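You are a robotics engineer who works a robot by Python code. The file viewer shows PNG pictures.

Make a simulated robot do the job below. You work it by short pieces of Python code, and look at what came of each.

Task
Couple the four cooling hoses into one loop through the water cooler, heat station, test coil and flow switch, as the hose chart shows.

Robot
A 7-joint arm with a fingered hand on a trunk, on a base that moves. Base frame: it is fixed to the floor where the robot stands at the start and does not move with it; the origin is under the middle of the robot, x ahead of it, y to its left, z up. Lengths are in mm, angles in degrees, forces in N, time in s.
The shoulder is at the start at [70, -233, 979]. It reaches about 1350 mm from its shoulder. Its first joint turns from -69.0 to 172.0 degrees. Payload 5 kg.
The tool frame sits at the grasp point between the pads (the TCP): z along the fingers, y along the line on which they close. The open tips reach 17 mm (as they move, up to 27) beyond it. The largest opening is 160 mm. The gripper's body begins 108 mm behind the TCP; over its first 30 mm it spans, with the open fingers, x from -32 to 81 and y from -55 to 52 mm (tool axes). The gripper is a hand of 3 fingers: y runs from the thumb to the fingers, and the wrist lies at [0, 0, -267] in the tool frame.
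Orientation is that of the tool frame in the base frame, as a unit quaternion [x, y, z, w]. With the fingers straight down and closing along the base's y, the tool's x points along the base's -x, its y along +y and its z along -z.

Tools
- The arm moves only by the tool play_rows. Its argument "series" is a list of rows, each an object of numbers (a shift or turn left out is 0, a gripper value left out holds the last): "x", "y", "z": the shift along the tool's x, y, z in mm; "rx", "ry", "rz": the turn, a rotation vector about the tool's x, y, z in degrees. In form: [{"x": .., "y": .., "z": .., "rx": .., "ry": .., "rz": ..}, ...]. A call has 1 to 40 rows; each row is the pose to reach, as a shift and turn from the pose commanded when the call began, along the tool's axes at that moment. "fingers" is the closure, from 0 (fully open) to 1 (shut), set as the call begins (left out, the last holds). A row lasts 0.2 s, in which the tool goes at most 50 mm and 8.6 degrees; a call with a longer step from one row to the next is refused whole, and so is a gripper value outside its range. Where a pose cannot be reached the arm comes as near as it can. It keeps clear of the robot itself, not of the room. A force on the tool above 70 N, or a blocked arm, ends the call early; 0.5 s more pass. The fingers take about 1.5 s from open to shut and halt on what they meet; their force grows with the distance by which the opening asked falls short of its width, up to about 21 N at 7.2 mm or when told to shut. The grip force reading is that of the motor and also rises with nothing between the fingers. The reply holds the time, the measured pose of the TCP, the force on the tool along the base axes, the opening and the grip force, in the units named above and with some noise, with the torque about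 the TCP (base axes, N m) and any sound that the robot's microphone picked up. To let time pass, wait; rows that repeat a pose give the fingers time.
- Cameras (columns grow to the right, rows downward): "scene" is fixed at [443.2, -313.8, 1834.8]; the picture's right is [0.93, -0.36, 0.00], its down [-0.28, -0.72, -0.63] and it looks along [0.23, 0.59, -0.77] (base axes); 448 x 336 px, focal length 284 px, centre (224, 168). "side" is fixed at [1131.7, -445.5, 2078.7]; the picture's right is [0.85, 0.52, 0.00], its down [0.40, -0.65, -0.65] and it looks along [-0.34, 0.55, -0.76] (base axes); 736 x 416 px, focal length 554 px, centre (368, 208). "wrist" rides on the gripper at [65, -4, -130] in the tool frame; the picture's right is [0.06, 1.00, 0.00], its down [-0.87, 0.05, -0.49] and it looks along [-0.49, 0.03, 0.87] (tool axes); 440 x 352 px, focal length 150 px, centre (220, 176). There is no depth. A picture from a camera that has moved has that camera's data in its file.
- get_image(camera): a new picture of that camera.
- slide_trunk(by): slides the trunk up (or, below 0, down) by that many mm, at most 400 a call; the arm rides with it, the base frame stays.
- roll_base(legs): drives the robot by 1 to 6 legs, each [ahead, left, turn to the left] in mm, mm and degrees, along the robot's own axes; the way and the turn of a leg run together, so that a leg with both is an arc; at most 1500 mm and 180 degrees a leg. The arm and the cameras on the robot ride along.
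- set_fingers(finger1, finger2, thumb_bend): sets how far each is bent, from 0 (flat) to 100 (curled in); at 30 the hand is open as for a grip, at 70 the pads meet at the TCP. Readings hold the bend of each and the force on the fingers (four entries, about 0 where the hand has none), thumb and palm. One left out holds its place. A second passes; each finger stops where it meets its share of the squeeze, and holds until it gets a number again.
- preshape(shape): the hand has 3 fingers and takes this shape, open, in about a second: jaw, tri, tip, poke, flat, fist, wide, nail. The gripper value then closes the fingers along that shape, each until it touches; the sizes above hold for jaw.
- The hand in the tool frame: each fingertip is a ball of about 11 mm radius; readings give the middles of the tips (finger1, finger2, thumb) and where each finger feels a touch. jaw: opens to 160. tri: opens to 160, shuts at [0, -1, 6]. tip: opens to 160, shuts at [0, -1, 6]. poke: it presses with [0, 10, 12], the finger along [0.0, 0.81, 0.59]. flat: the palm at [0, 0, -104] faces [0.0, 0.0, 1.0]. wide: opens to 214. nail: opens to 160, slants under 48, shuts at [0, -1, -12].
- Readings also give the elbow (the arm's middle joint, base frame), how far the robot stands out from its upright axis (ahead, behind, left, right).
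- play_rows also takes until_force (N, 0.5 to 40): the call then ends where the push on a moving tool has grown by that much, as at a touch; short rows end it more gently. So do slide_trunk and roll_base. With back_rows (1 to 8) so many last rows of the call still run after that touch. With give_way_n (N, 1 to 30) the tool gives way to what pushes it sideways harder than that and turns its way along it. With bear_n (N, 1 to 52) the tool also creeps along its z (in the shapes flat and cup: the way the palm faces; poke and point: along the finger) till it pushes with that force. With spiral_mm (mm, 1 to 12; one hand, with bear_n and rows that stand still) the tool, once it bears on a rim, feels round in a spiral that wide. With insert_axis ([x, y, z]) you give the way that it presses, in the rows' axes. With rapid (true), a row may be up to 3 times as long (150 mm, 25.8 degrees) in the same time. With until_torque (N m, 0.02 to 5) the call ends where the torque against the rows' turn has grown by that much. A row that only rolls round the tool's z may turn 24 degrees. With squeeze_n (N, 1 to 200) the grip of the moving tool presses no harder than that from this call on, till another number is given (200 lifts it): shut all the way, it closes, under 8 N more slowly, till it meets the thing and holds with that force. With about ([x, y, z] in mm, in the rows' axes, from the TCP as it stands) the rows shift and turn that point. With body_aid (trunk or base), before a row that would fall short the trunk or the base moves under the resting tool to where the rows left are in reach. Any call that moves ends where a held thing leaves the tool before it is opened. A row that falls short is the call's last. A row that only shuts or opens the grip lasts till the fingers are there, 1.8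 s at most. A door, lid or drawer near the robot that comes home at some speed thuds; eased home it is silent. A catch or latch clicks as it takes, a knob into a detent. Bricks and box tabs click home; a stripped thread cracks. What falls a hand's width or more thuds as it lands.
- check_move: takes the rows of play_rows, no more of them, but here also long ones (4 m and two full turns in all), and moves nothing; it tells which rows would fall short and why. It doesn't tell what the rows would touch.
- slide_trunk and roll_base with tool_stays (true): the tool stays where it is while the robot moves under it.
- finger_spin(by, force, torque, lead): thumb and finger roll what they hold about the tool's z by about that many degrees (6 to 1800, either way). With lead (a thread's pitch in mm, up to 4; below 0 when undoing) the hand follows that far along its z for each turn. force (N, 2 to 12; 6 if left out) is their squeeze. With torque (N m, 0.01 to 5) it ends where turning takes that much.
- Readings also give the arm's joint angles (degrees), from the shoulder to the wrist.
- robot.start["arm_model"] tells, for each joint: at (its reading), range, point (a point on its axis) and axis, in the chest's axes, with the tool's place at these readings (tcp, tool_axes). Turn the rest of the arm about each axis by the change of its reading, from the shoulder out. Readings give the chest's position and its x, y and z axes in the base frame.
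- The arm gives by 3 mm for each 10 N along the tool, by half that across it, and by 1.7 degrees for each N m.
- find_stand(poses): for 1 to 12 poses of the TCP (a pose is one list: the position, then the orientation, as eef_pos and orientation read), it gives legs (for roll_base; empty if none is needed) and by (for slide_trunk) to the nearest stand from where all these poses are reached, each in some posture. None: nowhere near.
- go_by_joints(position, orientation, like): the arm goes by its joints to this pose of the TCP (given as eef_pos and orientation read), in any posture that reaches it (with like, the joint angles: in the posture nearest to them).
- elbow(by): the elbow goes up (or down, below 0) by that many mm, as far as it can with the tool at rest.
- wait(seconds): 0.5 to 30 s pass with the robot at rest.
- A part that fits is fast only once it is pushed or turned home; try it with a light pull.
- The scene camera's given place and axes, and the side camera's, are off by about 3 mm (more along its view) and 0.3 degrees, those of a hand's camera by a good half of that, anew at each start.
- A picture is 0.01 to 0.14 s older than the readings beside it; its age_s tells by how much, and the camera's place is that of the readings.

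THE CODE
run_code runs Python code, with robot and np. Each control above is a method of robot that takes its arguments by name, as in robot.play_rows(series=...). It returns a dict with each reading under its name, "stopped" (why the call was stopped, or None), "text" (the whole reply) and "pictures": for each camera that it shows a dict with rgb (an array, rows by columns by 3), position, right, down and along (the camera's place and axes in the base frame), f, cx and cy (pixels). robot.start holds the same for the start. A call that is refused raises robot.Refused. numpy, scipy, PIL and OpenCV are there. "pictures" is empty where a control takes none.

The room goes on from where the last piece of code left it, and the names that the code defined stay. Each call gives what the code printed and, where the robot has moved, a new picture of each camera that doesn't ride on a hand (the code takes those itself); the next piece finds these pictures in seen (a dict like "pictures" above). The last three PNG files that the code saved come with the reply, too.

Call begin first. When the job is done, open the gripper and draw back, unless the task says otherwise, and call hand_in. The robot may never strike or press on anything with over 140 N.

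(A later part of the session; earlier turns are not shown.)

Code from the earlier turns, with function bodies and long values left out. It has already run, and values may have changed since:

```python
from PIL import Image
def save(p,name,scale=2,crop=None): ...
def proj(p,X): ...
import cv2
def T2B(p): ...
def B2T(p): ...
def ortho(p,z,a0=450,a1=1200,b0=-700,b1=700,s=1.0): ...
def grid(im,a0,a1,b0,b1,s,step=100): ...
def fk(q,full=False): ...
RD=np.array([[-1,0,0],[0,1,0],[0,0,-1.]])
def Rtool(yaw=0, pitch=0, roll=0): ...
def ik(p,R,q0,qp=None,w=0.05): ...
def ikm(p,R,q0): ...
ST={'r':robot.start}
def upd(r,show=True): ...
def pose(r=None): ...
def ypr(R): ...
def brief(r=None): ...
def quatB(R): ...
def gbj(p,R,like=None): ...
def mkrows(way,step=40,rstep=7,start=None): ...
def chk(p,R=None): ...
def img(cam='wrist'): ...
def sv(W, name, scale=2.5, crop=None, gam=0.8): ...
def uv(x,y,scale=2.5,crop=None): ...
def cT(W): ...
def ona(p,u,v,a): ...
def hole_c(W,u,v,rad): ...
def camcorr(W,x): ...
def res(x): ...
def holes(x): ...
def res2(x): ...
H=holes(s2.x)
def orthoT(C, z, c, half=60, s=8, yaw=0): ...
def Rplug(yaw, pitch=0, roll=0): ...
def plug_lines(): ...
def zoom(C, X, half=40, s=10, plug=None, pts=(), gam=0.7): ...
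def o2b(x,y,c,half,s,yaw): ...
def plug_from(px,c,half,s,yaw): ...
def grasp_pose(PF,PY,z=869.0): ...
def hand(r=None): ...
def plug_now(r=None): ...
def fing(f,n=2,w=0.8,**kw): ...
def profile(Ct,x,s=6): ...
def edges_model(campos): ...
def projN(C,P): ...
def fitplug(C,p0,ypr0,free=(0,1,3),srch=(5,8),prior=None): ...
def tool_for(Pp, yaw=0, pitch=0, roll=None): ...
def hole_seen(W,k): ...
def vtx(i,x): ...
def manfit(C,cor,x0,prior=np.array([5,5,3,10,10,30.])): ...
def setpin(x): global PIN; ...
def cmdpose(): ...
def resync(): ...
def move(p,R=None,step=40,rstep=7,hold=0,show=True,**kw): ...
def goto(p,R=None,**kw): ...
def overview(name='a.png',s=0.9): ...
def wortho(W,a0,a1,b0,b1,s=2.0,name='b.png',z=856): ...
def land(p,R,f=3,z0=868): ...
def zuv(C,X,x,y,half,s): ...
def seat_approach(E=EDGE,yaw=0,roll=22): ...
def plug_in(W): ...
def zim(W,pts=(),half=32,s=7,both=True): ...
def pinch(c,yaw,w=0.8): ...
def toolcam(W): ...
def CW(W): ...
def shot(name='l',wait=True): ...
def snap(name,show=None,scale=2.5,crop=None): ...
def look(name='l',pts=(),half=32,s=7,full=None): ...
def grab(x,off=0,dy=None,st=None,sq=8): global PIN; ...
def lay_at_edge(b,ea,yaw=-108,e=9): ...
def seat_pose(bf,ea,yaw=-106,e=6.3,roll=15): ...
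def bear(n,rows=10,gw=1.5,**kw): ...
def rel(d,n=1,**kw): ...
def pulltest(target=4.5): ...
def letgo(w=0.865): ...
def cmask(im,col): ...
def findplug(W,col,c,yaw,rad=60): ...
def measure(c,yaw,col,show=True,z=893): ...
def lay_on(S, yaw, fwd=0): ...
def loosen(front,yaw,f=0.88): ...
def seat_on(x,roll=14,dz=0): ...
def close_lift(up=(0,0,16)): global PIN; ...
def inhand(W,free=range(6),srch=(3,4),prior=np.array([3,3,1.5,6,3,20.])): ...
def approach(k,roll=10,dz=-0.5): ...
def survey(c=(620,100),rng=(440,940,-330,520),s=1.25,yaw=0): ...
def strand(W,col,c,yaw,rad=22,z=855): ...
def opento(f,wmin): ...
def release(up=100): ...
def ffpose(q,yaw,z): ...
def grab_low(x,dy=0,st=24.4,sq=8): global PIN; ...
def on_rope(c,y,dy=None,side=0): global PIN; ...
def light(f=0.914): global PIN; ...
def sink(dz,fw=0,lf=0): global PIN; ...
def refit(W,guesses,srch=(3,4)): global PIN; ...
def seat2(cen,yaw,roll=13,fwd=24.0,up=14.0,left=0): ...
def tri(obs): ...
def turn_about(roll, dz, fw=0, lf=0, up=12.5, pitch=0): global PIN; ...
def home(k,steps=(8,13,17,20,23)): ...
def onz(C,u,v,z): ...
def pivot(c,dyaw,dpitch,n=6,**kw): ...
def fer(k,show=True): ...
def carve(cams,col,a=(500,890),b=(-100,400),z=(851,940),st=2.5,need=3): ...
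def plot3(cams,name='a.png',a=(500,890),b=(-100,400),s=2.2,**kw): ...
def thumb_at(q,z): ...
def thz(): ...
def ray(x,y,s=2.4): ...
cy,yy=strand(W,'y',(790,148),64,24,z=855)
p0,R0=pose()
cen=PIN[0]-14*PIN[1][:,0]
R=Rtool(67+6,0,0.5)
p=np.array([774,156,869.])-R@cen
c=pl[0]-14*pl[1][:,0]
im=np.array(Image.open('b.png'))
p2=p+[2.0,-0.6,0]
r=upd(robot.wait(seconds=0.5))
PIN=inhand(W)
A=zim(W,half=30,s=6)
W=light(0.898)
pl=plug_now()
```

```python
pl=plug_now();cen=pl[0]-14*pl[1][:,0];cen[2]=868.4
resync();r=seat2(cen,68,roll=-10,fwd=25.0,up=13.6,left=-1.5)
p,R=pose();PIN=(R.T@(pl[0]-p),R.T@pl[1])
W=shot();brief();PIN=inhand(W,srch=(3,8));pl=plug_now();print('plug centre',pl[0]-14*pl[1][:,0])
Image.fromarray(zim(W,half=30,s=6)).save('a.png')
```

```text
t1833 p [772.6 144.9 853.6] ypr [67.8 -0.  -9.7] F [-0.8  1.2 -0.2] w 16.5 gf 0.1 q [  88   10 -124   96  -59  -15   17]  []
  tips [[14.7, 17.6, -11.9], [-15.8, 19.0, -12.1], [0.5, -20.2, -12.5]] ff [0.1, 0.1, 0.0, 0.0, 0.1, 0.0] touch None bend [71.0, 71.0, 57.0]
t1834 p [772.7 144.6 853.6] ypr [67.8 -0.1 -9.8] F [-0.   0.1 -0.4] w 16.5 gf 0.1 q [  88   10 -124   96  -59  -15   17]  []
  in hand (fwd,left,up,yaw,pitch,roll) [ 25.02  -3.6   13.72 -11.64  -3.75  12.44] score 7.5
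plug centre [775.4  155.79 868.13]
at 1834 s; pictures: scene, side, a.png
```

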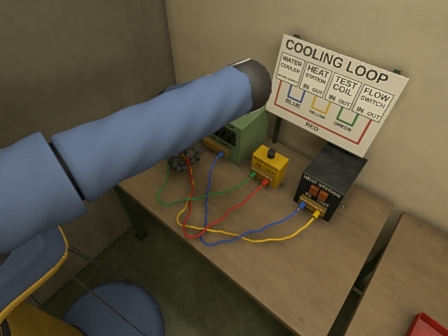

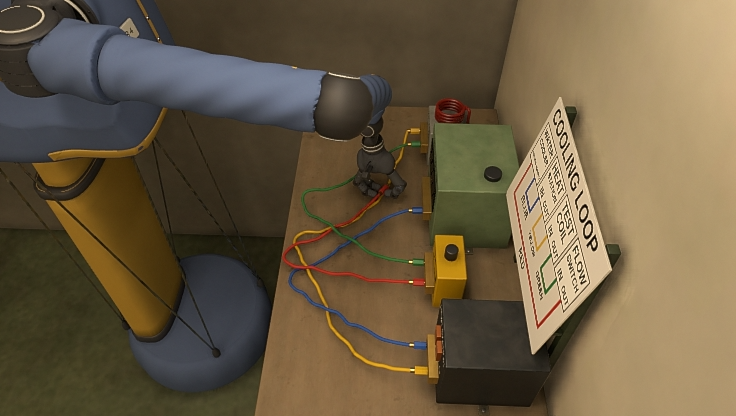

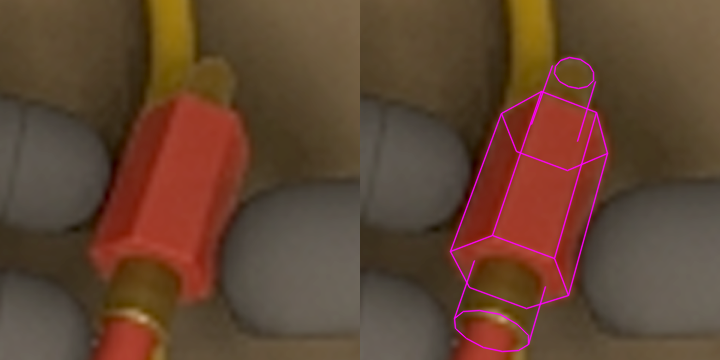

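```python
resync();fing(1.0,w=0.8,squeeze_n=4);brief();hand()
PIN=(RD@np.array([25,-2,13.7]),RD@Rplug(-7,-2,20))
W=shot();PIN=inhand(W,srch=(3,8));A=zim(W,half=30,s=6)
T=ST['r']['touch']
if T and all(t is not None and -16<t[2]<-9.5 for t in T):
    p,R=pose();r=move(p+[0,0,14],R,step=3);hand()
    resync();fing(1.0,w=0.8,squeeze_n=200);brief();hand()
    W=shot();PIN=inhand(W,srch=(3,8))
Image.fromarray(np.vstack([A,zim(W,half=30,s=6)])).save('a.png')
```

```text
t1836 p [772.8 144.6 853.5] ypr [67.8 -0.1 -9.8] F [-0.7  0.  -0.3] w 10.8 gf 3.7 q [  88   10 -124   96  -59  -15   17]  []
  tips [[14.9, 16.4, -12.0], [-15.1, 14.7, -12.1], [0.7, -19.6, -12.7]] ff [1.2, 1.8, 0.0, 0.1, 4.3, 0.1] touch [[11.5, 6.5, -11.7], [-14.3, 6.9, -13.9], [-1.2, -9.1, -10.5]] bend [72.0, 72.0, 58.0]
  in hand (fwd,left,up,yaw,pitch,roll) [26.56 -2.18 12.99 -7.96 -0.62 21.72] score 6.6
t1837 p [772.7 145.1 868.2] ypr [67.8 -0.1 -9.8] F [-0.3 -0.2 -0.5] w 10.7 gf 3.7 q [  89   10 -124   97  -59  -15   18]  []
  tips [[14.0, 15.4, -11.3], [-15.1, 14.7, -12.1], [0.7, -19.6, -12.7]] ff [1.2, 2.0, 0.1, 0.0, 4.3, 0.1] touch [[11.9, 7.1, -11.7], [-14.4, 7.1, -13.9], [-1.1, -9.5, -9.2]] bend [72.0, 72.0, 58.0]
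t1839 p [772.7 145.3 868. ] ypr [67.8 -0.1 -9.8] F [ 0.   0.7 -1. ] w 9.4 gf 21.5 q [  89   10 -124   97  -59  -15   18]  []
  tips [[15.2, 14.6, -12.4], [-15.1, 14.7, -12.1], [0.1, -17.0, -12.2]] ff [6.0, 8.9, 0.0, 0.1, 17.7, 0.0] touch [[12.2, 8.0, -13.1], [-14.6, 7.0, -13.7], [-1.3, -8.4, -10.9]] bend [73.0, 73.0, 59.0]
  in hand (fwd,left,up,yaw,pitch,roll) [27.2  -2.26 13.25 -9.19  1.13 20.25] score 6.0
at 1839 s; pictures: scene, side, a.png
```

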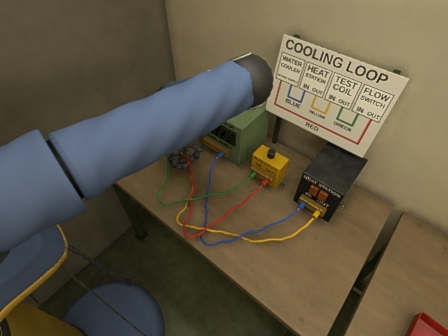

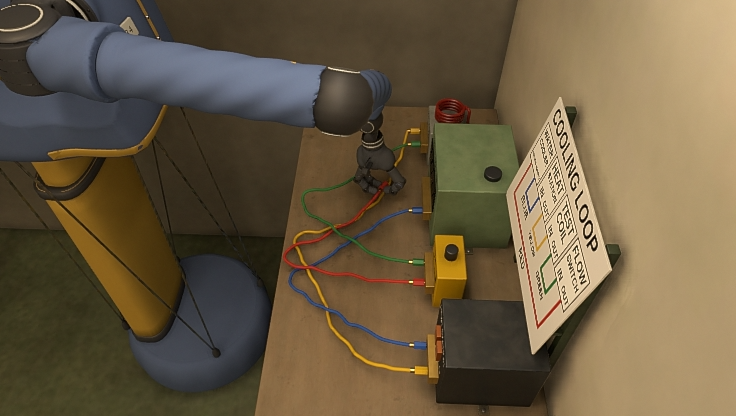

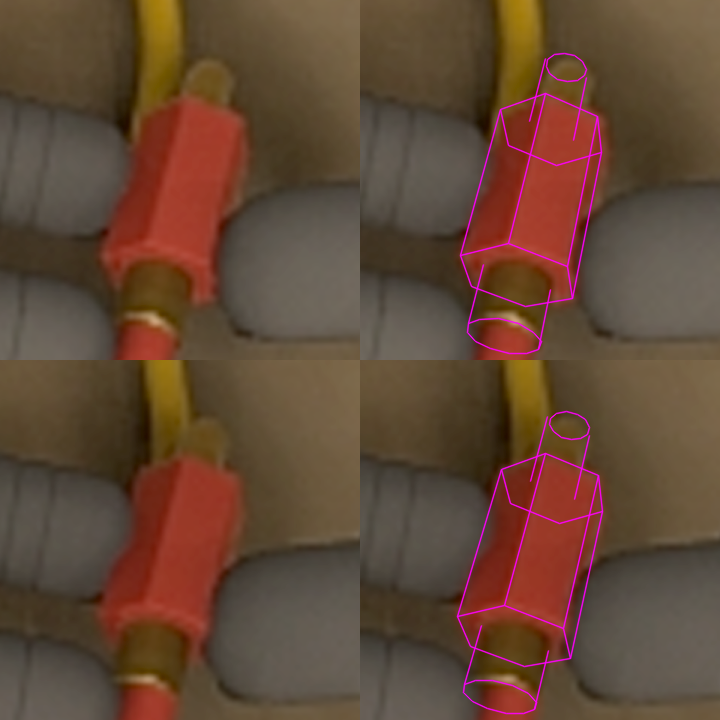

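```python
refit(W,[(27,-2,13,-8,-2,22),(27,-2,12,-8,-7,22),(26,-2,13,-8,-10,25)],srch=(2,4))
A=zim(W,half=30,s=6)
r=move([785,140,890],Rtool(35,0,-6),step=4,rstep=3)
hand()
tp,tR=tool_for(H['RET']+[-60,0,-2],0,0,-4);r=move(tp,tR,step=4,rstep=3)
W=shot();hand();refit(W,[(27,-2,13,-8,-2,22),(27,-2,12,-8,-7,22),(26,-2,13,-8,3,25)],srch=(2,4))
Image.fromarray(np.vstack([A,zim(W,half=30,s=6)])).save('a.png');sv(W,'b.png',2.0)
```

```text
in hand (fwd,left,up,yaw,pitch,roll) [28.2  -2.16 12.02 -8.76 -0.85 20.68] score 6.1
  in hand (fwd,left,up,yaw,pitch,roll) [27.6  -2.14 12.54 -8.61 -1.69 20.6 ] score 6.0
  in hand (fwd,left,up,yaw,pitch,roll) [27.07 -2.16 12.93 -8.66 -2.46 20.72] score 5.9
t1842 p [784.9 138.8 890.7] ypr [34.7  0.  -6.1] F [-0.2 -0.2  0.1] w 9.3 gf 21.1 q [  86   12 -117   93  -67   -9   45]  []
  tips [[15.2, 14.6, -12.4], [-15.1, 14.7, -12.1], [0.1, -17.0, -12.2]] ff [7.0, 9.0, 0.0, 0.1, 17.8, 0.1] touch [[11.7, 7.6, -13.1], [-14.2, 6.8, -14.5], [-1.3, -8.4, -11.6]] bend [73.0, 73.0, 59.0]
t1844 p [797.5 133.  896.9] ypr [ 8.7  0.  -4.1] F [-0.6 -0.2 -0.6] w 9.3 gf 21.1 q [  86   14 -113   90  -70   -6   68]  []
  tips [[15.2, 14.6, -12.4], [-15.1, 14.7, -12.1], [0.1, -17.0, -12.2]] ff [7.2, 9.2, 0.0, 0.0, 18.0, 0.0] touch [[12.2, 7.6, -13.3], [-14.2, 6.9, -14.1], [-1.7, -8.6, -10.4]] bend [73.0, 73.0, 59.0]
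  in hand (fwd,left,up,yaw,pitch,roll) [27.23 -1.98 12.07 -8.16 -0.33 20.27] score 7.6
  in hand (fwd,left,up,yaw,pitch,roll) [27.32 -2.08 11.76 -8.66 -1.71 20.7 ] score 7.6
  in hand (fwd,left,up,yaw,pitch,roll) [27.83 -1.97 12.37 -8.26  4.62 20.28] score 7.5
at 1845 s; pictures: scene, side, a.png, b.png
```

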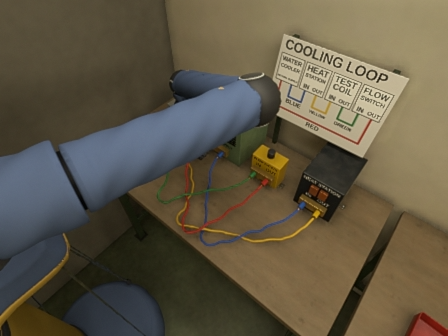

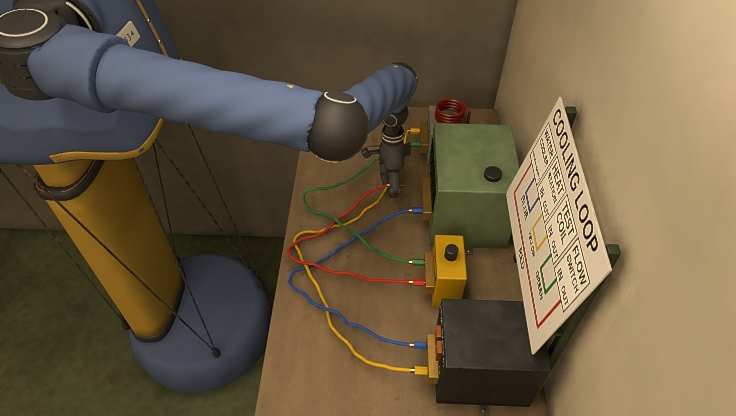

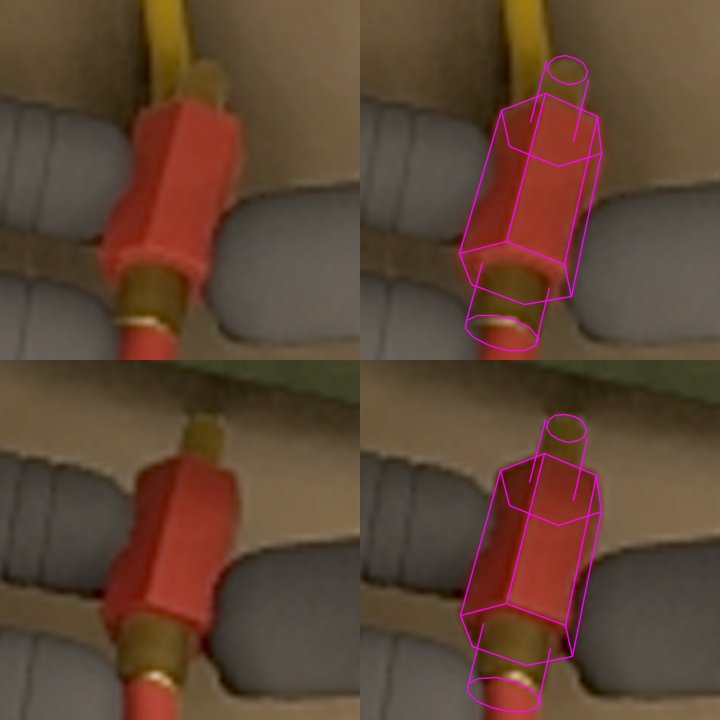

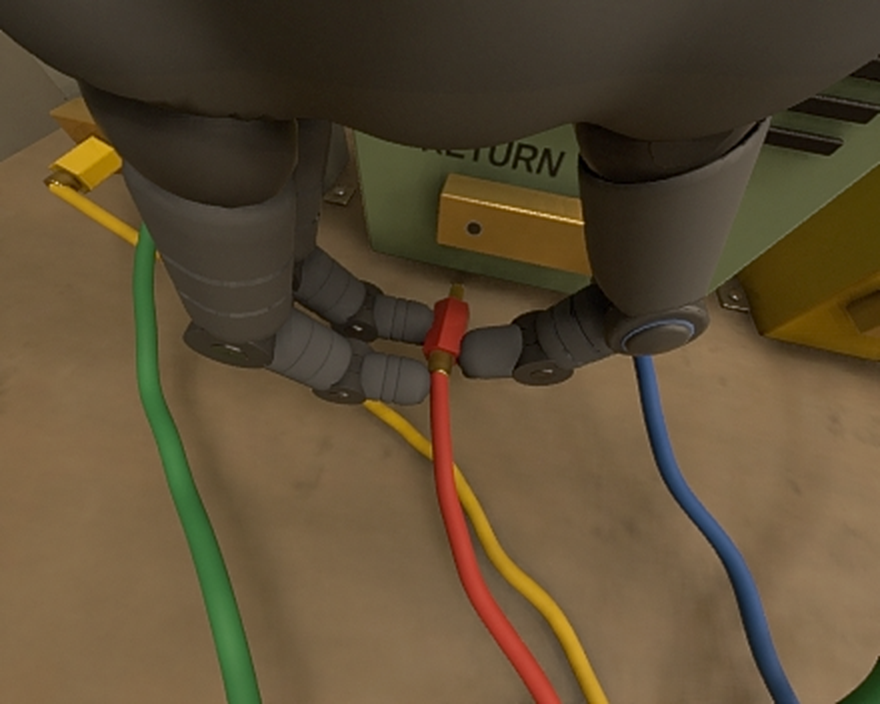

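```python
PIN=(RD@np.array([27.2,-2,12.4]),RD@Rplug(-8.3,0.5,20.4))
r=approach('RET',roll=-4)
```

```text
t1846 p [814.4 134.8 899. ] ypr [ 8.4 -0.9 -3.8] F [-0.2  0.3  0.1] w 9.3 gf 21.0 q [  86   13 -113   87  -70   -4   66]  []
  tips [[15.2, 14.6, -12.4], [-15.1, 14.7, -12.1], [0.1, -17.0, -12.2]] ff [7.2, 9.2, 0.0, 0.0, 18.0, 0.0] touch [[12.2, 7.6, -12.7], [-13.4, 7.6, -13.8], [-0.7, -7.6, -10.5]] bend [73.0, 73.0, 59.0]
  in hand (fwd,left,up,yaw,pitch,roll) [27.39 -1.95 11.58 -8.2  -0.69 20.31] score 7.1
Traceback (most recent call last):
  File "code84", line 5, in approach
    W=shot();hand();inhand(W);Y1=hole_seen(W,k)
                                 ~~~~~~~~~^^^^^
  File "code33", line 6, in hole_seen
    Y=ona(C,c[0],c[1],X[0]);print('  hole seen',Y,'off',Y-X);return Y
  File "code12", line 12, in ona
    o,d=ray(p,u,v);return o+d*(a-o[0])/d[0]
        ~~~^^^^^^^
  File "code248", line 3, in ray
    u=440-x/s;v=352-y/s
          ~^~
TypeError: unsupported operand type(s) for /: 'dict' and 'float'
at 1846 s; pictures: scene, side
```

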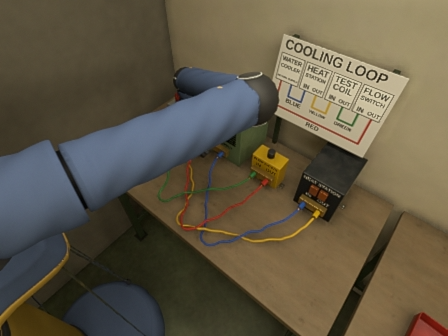

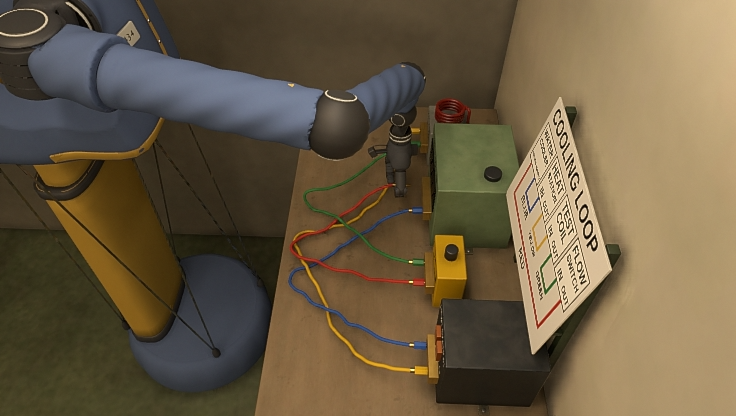

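```python
def ray(p,u,v):
    d=np.array(p['along'])+np.array(p['right'])*(u-p['cx'])/p['f']+np.array(p['down'])*(v-p['cy'])/p['f']
    return np.array(p['position']),d/np.linalg.norm(d)
W=shot();hole_seen(W,'RET');print(H['RET'])
r=approach('RET',roll=-4)
```

```text
  hole seen [885.79 136.46 911.92] off [ 0.   -0.38  0.87]
[885.79 136.84 911.05]
t1847 p [814.3 134.8 899. ] ypr [ 8.4 -0.9 -3.8] F [-0.7  0.7 -0.8] w 9.3 gf 20.8 q [  86   13 -113   87  -70   -4   66]  []
  tips [[15.2, 14.6, -12.4], [-15.1, 14.7, -12.1], [0.1, -17.0, -12.2]] ff [7.2, 9.2, 0.1, 0.1, 17.9, 0.1] touch [[12.3, 6.7, -13.4], [-13.3, 7.3, -13.7], [-0.5, -7.9, -11.2]] bend [73.0, 73.0, 59.0]
  in hand (fwd,left,up,yaw,pitch,roll) [27.51 -2.   11.45 -8.5  -1.19 20.64] score 7.1
  hole seen [885.79 136.45 911.91] off [ 0.   -0.39  0.86]
t1848 p [835.9 135.1 898.8] ypr [ 8.4 -0.9 -3.8] F [-0.7 -0.2 -0.4] w 9.3 gf 21.2 q [  86   12 -113   84  -70   -3   63]  []
  hole seen [885.79 136.78 911.2 ] off [ 0.   -0.06  0.15]
t1851 p [841.8 133.1 900.4] ypr [ 8.4 -0.9 -3.8] F [-1.2  0.5 -0.3] w 9.3 gf 20.5 q [  86   12 -113   83  -70   -3   62]  []
t1855 p [848.7 134.  897.2] ypr [ 8.3 -0.9 -3.8] F [-2.9 -0.8 -0.5] w 8.9 gf 21.1 q [  86   12 -113   82  -70   -2   62]  []
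  tips [[15.1, 13.9, -11.9], [-14.5, 14.3, -12.7], [0.1, -17.0, -12.2]] ff [6.1, 8.1, 0.1, 0.0, 18.3, 0.0] touch [[12.6, 7.3, -12.5], [-14.4, 7.7, -13.0], [-0.5, -8.4, -11.7]] bend [73.0, 73.0, 59.0]
  tip [889.98 136.79 909.3 ] mean [-0.7  -0.44 -0.63] []
at 1856 s; pictures: scene, side, a.png
```

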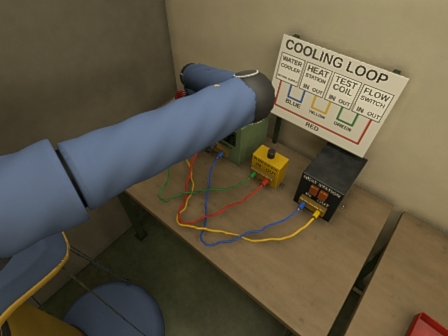

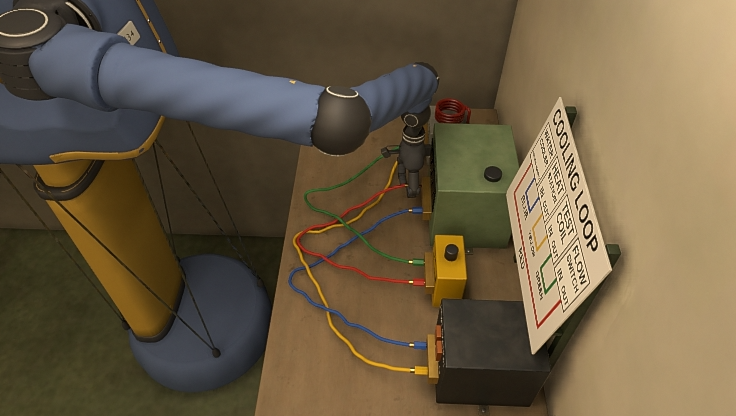

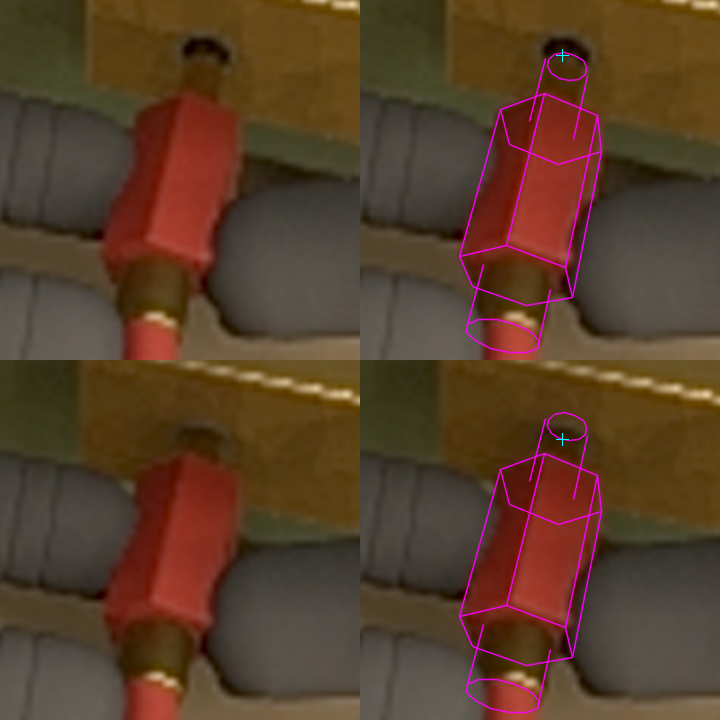

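```python
s_=home('RET',steps=(6,10,14,17));print('snap',s_)
W=shot();inhand(W,srch=(2,4));
```

```text
t1858 p [849.  133.5 899.4] ypr [ 8.4 -0.9 -3.8] F [-5.7  0.2 -0.9] w 8.9 gf 21.5 q [  86   12 -113   82  -70   -2   62]  []
  tips [[15.1, 13.9, -11.9], [-14.5, 14.3, -12.7], [0.1, -17.0, -12.2]] ff [6.6, 9.1, 0.0, 0.0, 17.9, 0.0] touch [[12.1, 7.5, -11.5], [-14.2, 6.7, -13.0], [-0.9, -8.0, -11.4]] bend [73.0, 73.0, 59.0]
  tip [890.27 136.36 911.5 ] mean [-4.37 -0.7  -1.14] []
t1859 p [853.8 133.4 899.5] ypr [ 8.4 -0.9 -3.8] F [-9.1 -1.3 -0.3] w 8.9 gf 20.8 q [  85   12 -113   81  -70   -2   61]  []
  tips [[15.1, 13.9, -11.9], [-14.5, 14.3, -12.7], [0.1, -17.0, -12.2]] ff [7.5, 8.8, 0.0, 0.1, 18.6, 0.1] touch [[11.4, 7.3, -11.8], [-13.6, 7.2, -13.4], [-0.5, -9.5, -12.4]] bend [73.0, 73.0, 59.0]
  tip [895.1 136.2 911.6] mean [-6.19 -1.12 -1.21] []
t1861 p [855.2 133.8 898.8] ypr [ 8.4 -0.8 -3.7] F [-12.4  -1.   -0.3] w 8.8 gf 20.7 q [  85   12 -113   80  -70   -2   61]  []
  tips [[15.1, 13.9, -11.9], [-14.5, 14.3, -12.7], [0.1, -17.0, -12.2]] ff [7.8, 8.6, 0.0, 0.0, 18.9, 0.0] touch [[11.9, 7.0, -12.0], [-13.9, 6.8, -13.1], [-1.4, -9.7, -12.7]] bend [73.0, 73.0, 59.0]
  tip [896.43 136.57 911.  ] mean [-11.97  -1.26  -0.53] []
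t1863 p [860.3 133.8 897.4] ypr [ 8.4 -0.8 -3.7] F [-15.1   0.4  -1.8] w 8.8 gf 20.8 q [  85   11 -113   80  -70   -2   60]  [('heard', 'snap')]
  tips [[14.5, 15.1, -12.2], [-14.9, 14.4, -11.8], [0.1, -17.0, -12.2]] ff [8.4, 9.4, 0.0, 0.0, 17.7, 0.0] touch [[11.8, 7.1, -11.9], [-14.3, 7.1, -13.2], [-1.0, -7.8, -12.5]] bend [73.0, 73.0, 59.0]
  tip [901.58 136.58 909.6 ] mean [-13.3   -0.66  -0.37] ['heard: snap']
t1864 p [860.5 133.8 897.3] ypr [ 8.4 -0.7 -3.8] F [-15.6   1.2   0.1] w 8.8 gf 20.5 q [  85   11 -113   80  -70   -2   60]  []
snap True
  in hand (fwd,left,up,yaw,pitch,roll) [27.64 -1.96 11.62 -8.33  1.53 20.62] score 6.2
at 1864 s; pictures: scene, side, a.png
```

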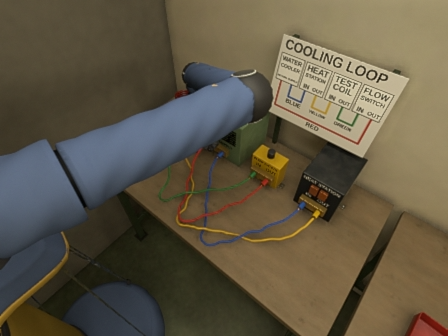

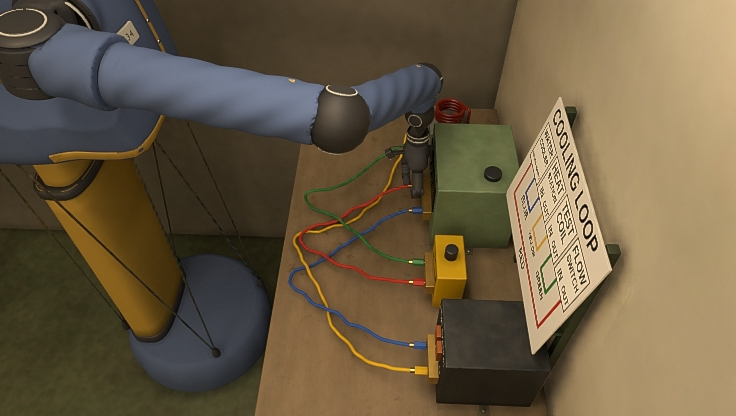

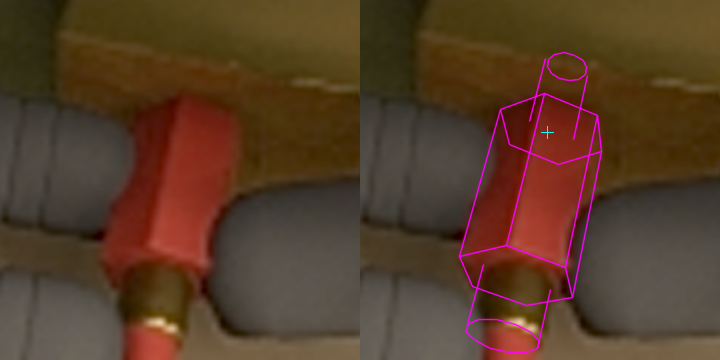

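```python
print(pulltest());letgo(0.87)
r=move([790,135,990],Rtool(0,0,0),step=20)
W=survey((660,170),(480,940,-260,500),1.4);sv(W,'a.png',2.2)
```

```text
pull [-4.23  1.46 -3.77] a 860.0 
  pull [-0.08  2.35 -2.29] a 859.8 
  pull [ 2.7   1.38 -4.08] a 859.4 
  pull [ 3.15  1.21 -2.82] a 859.4 
  pull [ 5.08 -0.55 -2.76] a 859.3 
True
  tips [[14.7, 21.4, -11.8], [-15.4, 21.1, -12.2], [0.2, -22.0, -12.5]] ff [0.1, 0.0, 0.1, 0.1, 0.0, 0.0] touch None bend [70.0, 70.0, 56.0]
t1877 p [849.2 132.7 924.2] ypr [ 8.4 -0.9 -3.8] F [-0.4 -0.1 -0.5] w 21.6 gf 0.1 q [  87   12 -111   83  -72   -2   62]  []
t1878 p [808.6 132.8 938.6] ypr [ 8.4 -0.8 -3.8] F [-0.8  0.1  0.5] w 21.6 gf 0.0 q [  87   14 -110   90  -73   -4   67]  []
t1879 p [790.8 138.5 988.4] ypr [ 0.1 -0.  -0.1] F [ 0.5 -0.2 -1.3] w 21.6 gf 0.1 q [  89   18 -106   97  -74   -4   78]  []
at 1888 s; pictures: scene, side, b.png, a.png
```

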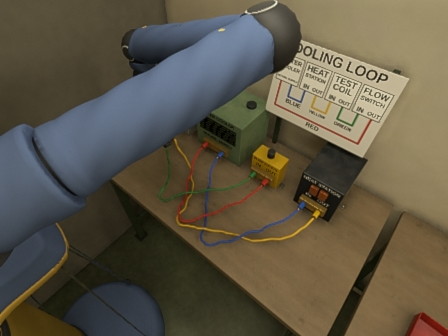

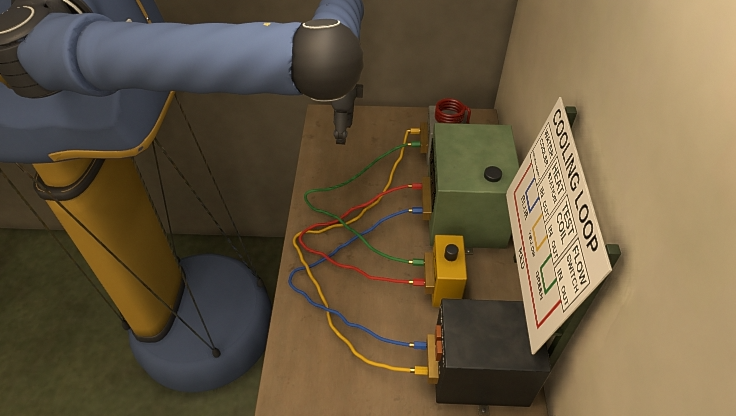

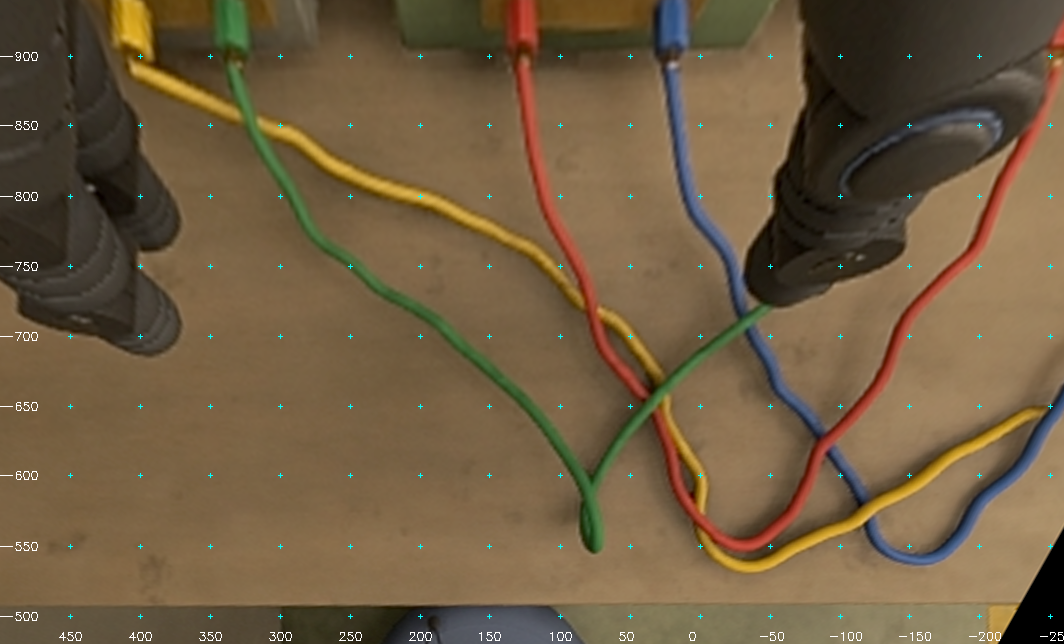

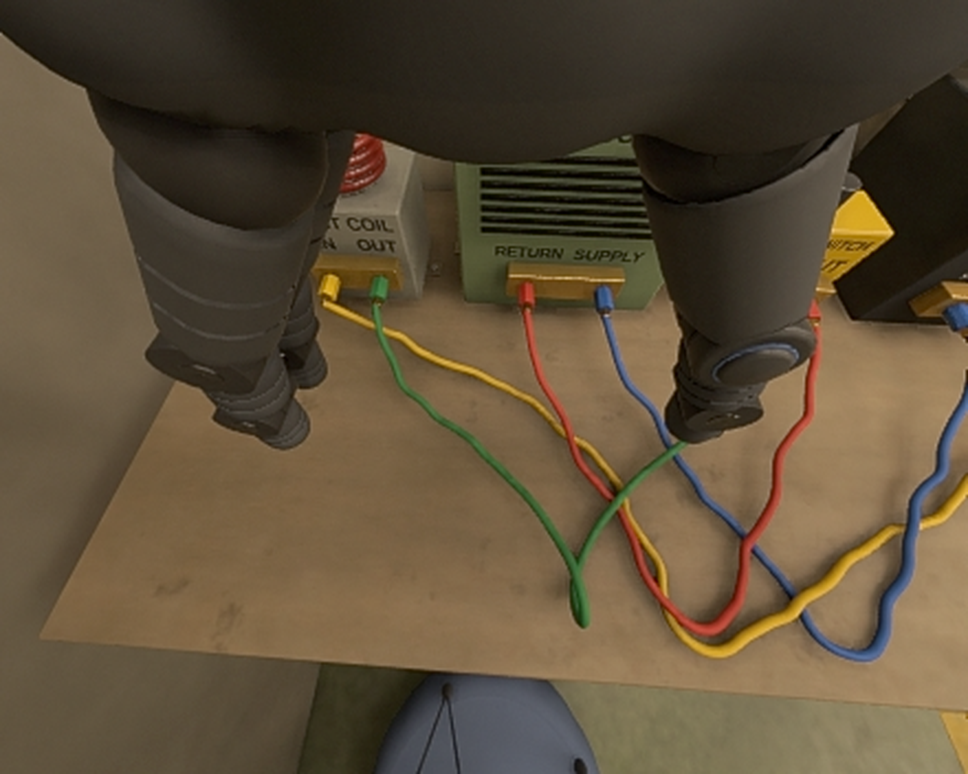

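```python
fing(0.0,w=0.5)
ims=[];CH={}
for nm,ks in (('coil',('TIN','TOUT')),('cooler',('RET','SUP')),('flow',('FIN','FOUT')),('heat',('HIN','HOUT'))):
    b=(H[ks[0]][1]+H[ks[1]][1])/2
    move([800,b,1000],Rtool(0,0,0),show=False);r=goto([835,b,965],Rtool(0,0,0),step=15,until_force=5)
    W=shot(nm);CH[nm]=W;C=CW(W)
    ims.append(zoom(C,np.array([880,b,925]),62,4))
    for k in ks:
        x,sc=fitplug(C,H[k]+[-1,0,0],[0,0,0],free=(0,1,3,5),srch=(3,4));print(k,'gap %.1f db %.1f yaw %.1f score %.1f'%(H[k][0]-x[0],x[1]-H[k][1],x[3],sc))
    move([800,b,1000],Rtool(0,0,0),show=False)
Image.fromarray(np.vstack([np.hstack(ims[:2]),np.hstack(ims[2:])])).save('a.png')
```

```text
t1895 p [835.5 341.1 964.6] ypr [-0.  -0.2 -0.2] F [ 0.1  0.8 -0.2] w 159.3 gf 0.0 q [  91   -6 -116   73  -65    8   80]  []
TIN gap 1.7 db -0.9 yaw 2.0 score 10.5
TOUT gap 0.7 db -0.5 yaw 0.5 score 7.5
t1900 p [835.4  92.3 964.4] ypr [ 0.1 -0.1  0.1] F [-0.7  0.5 -0.5] w 159.3 gf 0.0 q [  94   18 -119   93  -62    2   74]  []
RET gap -0.7 db -0.3 yaw 1.3 score 6.9
SUP gap -0.4 db -0.2 yaw 0.0 score 8.6
t1907 p [ 834.5 -158.   965.2] ypr [ 0.1 -0.   0. ] F [0.6 0.4 0.4] w 159.3 gf 0.1 q [  97   38 -124   96  -60    2   56]  []
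FIN gap 1.8 db 0.4 yaw -2.6 score 7.4
FOUT gap 1.5 db 0.2 yaw -3.5 score 7.8
t1914 p [ 836.4 -389.6  965.2] ypr [-0.  -0.1 -0.1] F [ 0.   0.2 -0.2] w 159.3 gf 0.0 q [  97   53 -125   88  -61    5   34]  []
HIN gap 1.4 db -0.7 yaw -3.2 score 6.9
HOUT gap 1.0 db -0.7 yaw -2.5 score 9.3
at 1916 s; pictures: scene, side, a.png
```

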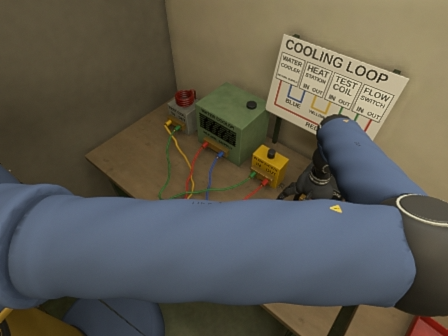

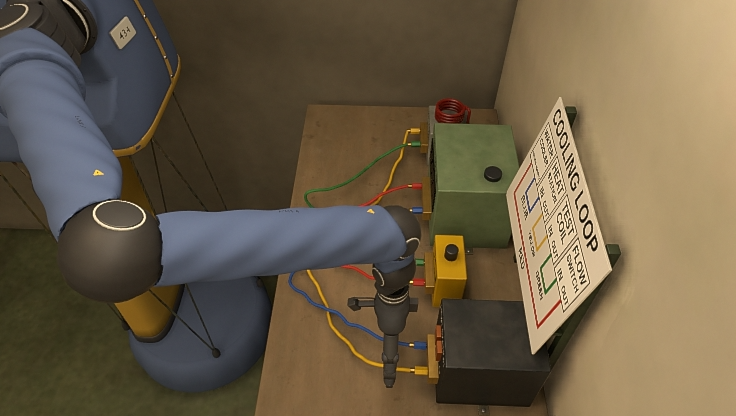

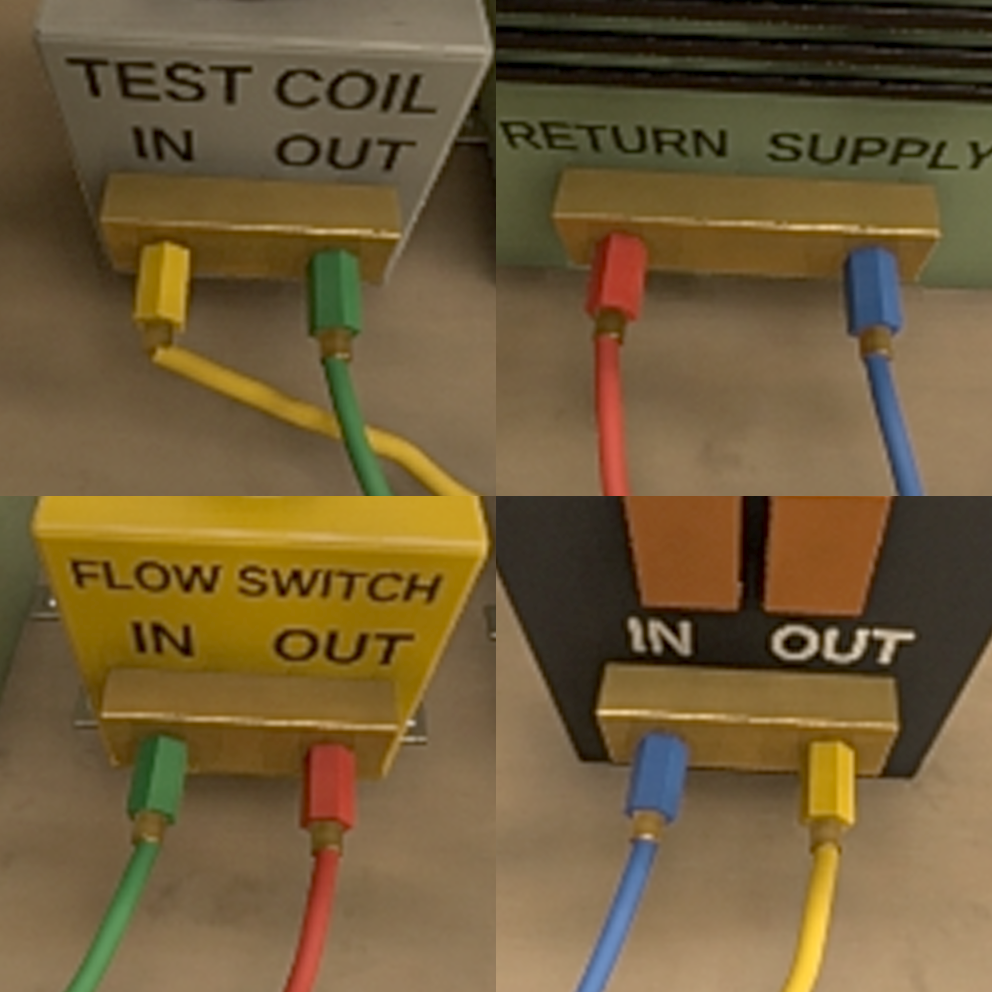

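```python
move([720,-100,1040],Rtool(0,0,0),show=False);move([700,230,1010],Rtool(45,0,0),show=False)
goto([700,250,985],Rtool(70,0,0));Wa=shot('e1')
goto([730,200,985],Rtool(70,0,0));Wb=shot('e2')
V=plot3([CW(Wa),CW(Wb),CW(CH['coil']),cT(img('side'))],a=(640,890),b=(60,400),s=2.6)
for c in 'yg':
    print(c)
    for b0 in range(160,380,20):
        P=V[c];m=abs(P[:,1]-b0)<2
        if m.any(): print('  ',b0,np.round(np.median(P[m],0)),np.round(P[m].std(0),1))
sv(Wa,'b.png',2.0)
```

```text
t1922 p [700.2 249.  985.3] ypr [69.9 -0.1  0.1] F [-0.3  0.5  0. ] w 159.3 gf 0.1 q [  97    5 -118  103  -62    1   26]  []
t1924 p [729.8 200.2 984.8] ypr [69.8 -0.1  0.2] F [-0.   0.6  0.7] w 159.3 gf 0.1 q [  97    9 -119  102  -62    1   21]  []
y
   160 [780. 160. 851.] [2.8 0.  7.1]
   180 [788. 180. 861.] [2.5 0.  6.1]
   200 [795. 200. 861.] [2.3 0.  7.3]
   220 [800. 220. 864.] [2.7 0.  6.6]
   240 [805. 240. 866.] [1.9 0.  7.9]
   260 [812. 260. 868.] [ 3.5  0.  12.9]
   280 [822. 280. 884.] [ 7.6  0.  19.5]
   300 [810. 300. 934.] [0. 0. 0.]
   340 [839. 340. 898.] [2.7 0.  9.1]
   360 [848. 360. 914.] [ 9.7  0.  21. ]
g
   160 [672. 160. 894.] [2.7 0.  5.7]
   180 [690. 180. 891.] [3.4 0.  5.4]
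   200 [708. 200. 891.] [1.5 0.  5.5]
   220 [720. 220. 884.] [1.5 0.  5.4]
   240 [735. 240. 886.] [2.  0.  4.1]
   260 [750. 260. 886.] [2. 0. 5.]
   280 [778. 280. 891.] [3.7 0.  5.1]
   300 [812. 300. 906.] [4.4 0.  5.5]
   320 [839. 320. 892.] [1.2 0.  1.2]
at 1924 s; pictures: scene, side, a.png, b.png
```

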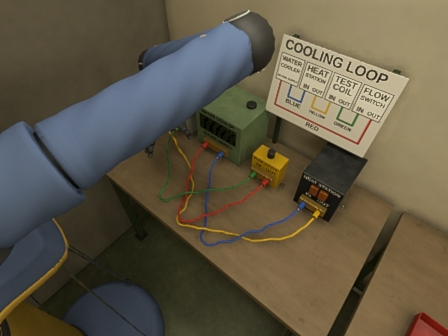

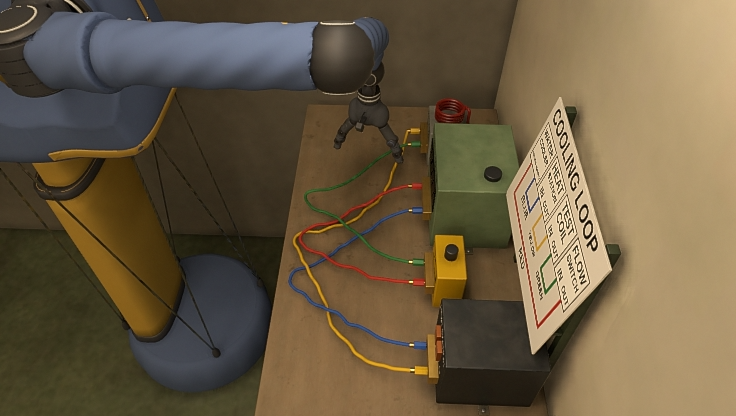

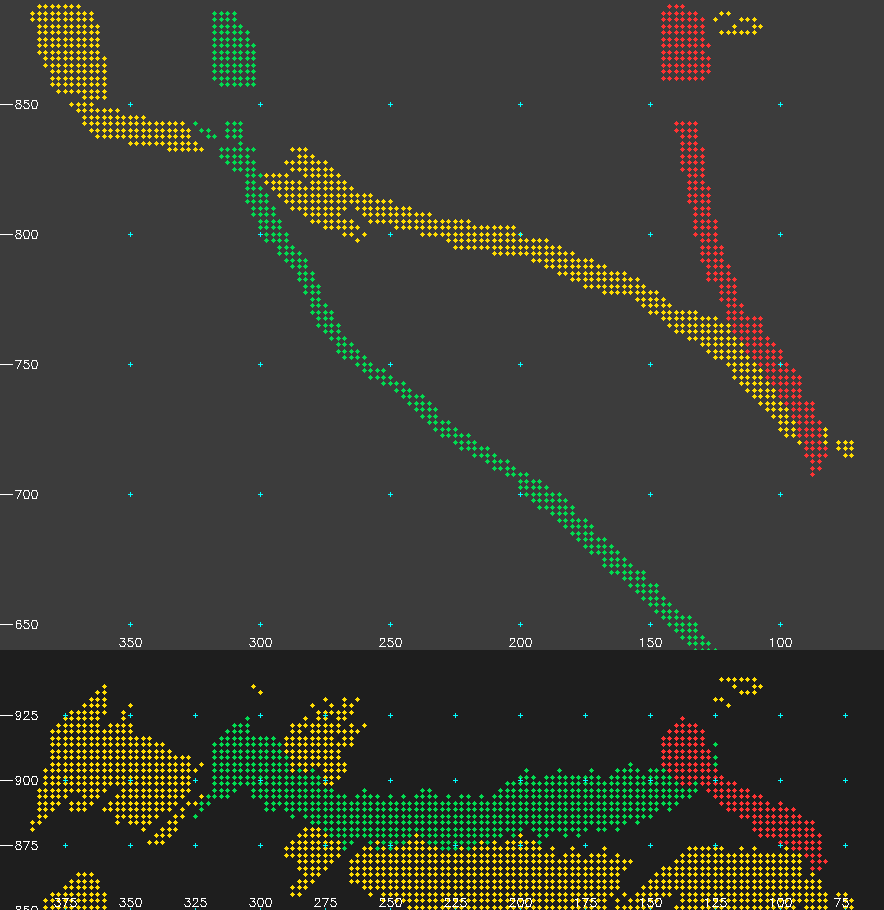

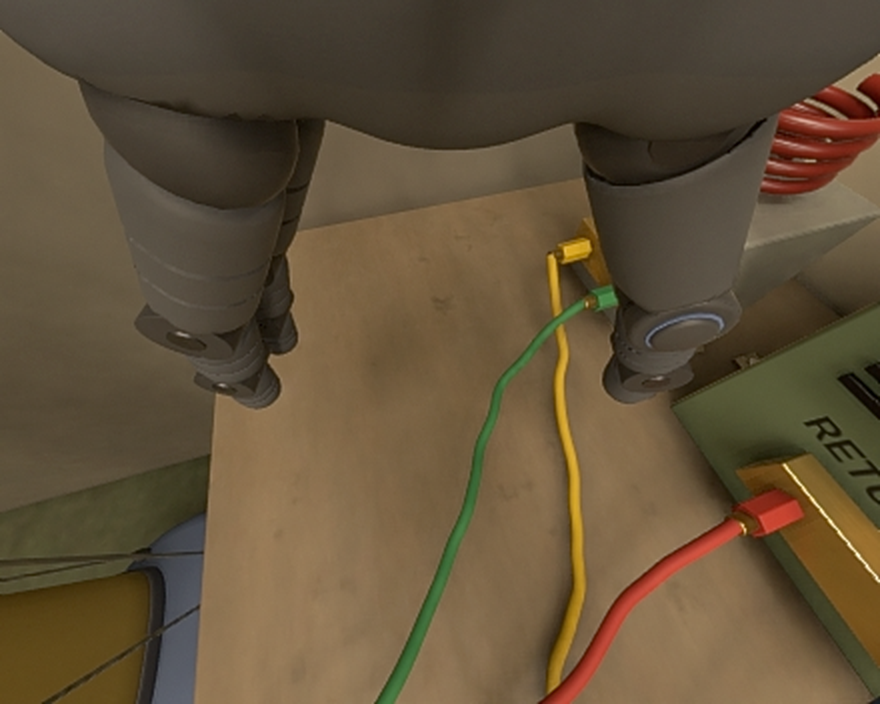

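```python
yaw=68;f=Rplug(yaw)[:,0];l=Rplug(yaw)[:,1];R=Rtool(yaw,0,4)
tt=np.array(ST['r']['fingertips'][2]);q=np.array([829,236,0.])
goto(thumb_at(q,975),R,step=15)
r=goto(thumb_at(q,864.5),R,step=6,until_force=3)
if not r['stopped']:
    r=move(thumb_at(q+l*100,864.5),R,step=4,until_force=4.5);print(thz())
    W=shot();sv(W,'a.png',2.0)
    e=thz();resync();r=move(thumb_at(e-l*32,868),R,step=4,until_force=4)
    r=move(thumb_at(e-l*40,975),R,step=8,until_force=4)
goto([700,280,985],Rtool(60,0,0));W=shot();sv(W,'b.png',2.0)
```

```text
t1927 p [744.5 269.7 986.1] ypr [67.7  0.2  3.9] F [-0.8 -0.2 -0.5] w 159.3 gf 0.1 q [  96    4 -117   94  -62    7   21]  []
t1932 p [745.9 270.5 875.3] ypr [68.2 -0.2  4.2] F [0.5 0.7 0.2] w 159.3 gf 0.0 q [  89    2 -121   88  -58    4   17]  []
t1938 p [670.  298.5 876.7] ypr [68.3 -0.3  4.2] F [0.9 0.5 0.8] w 158.0 gf 0.1 q [  87    0 -120   94  -59   -1   25] STOP:stopped in row 23: the force on the tool changed by as much as was asked; the commanded pose now lies on the row's line, as far along as the tool got []
[753.46 265.03 865.15]
t1940 p [701.2 290.  880.5] ypr [67.7  0.4  4. ] F [ 0.2 -1.   0.8] w 159.4 gf 0.2 q [  88    1 -120   92  -59    0   22]  []
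t1945 p [706.5 286.3 987.2] ypr [67.7  0.4  3.9] F [ 0.3 -0.3 -0.2] w 159.4 gf 0.1 q [  94    4 -115   97  -63    4   25]  []
t1946 p [700.3 279.  984.2] ypr [60.2 -0.2 -0.2] F [ 0.2  0.4 -0.6] w 159.4 gf 0.1 q [  94    3 -114  100  -66    0   35]  []
at 1947 s; pictures: scene, side, a.png, b.png
```

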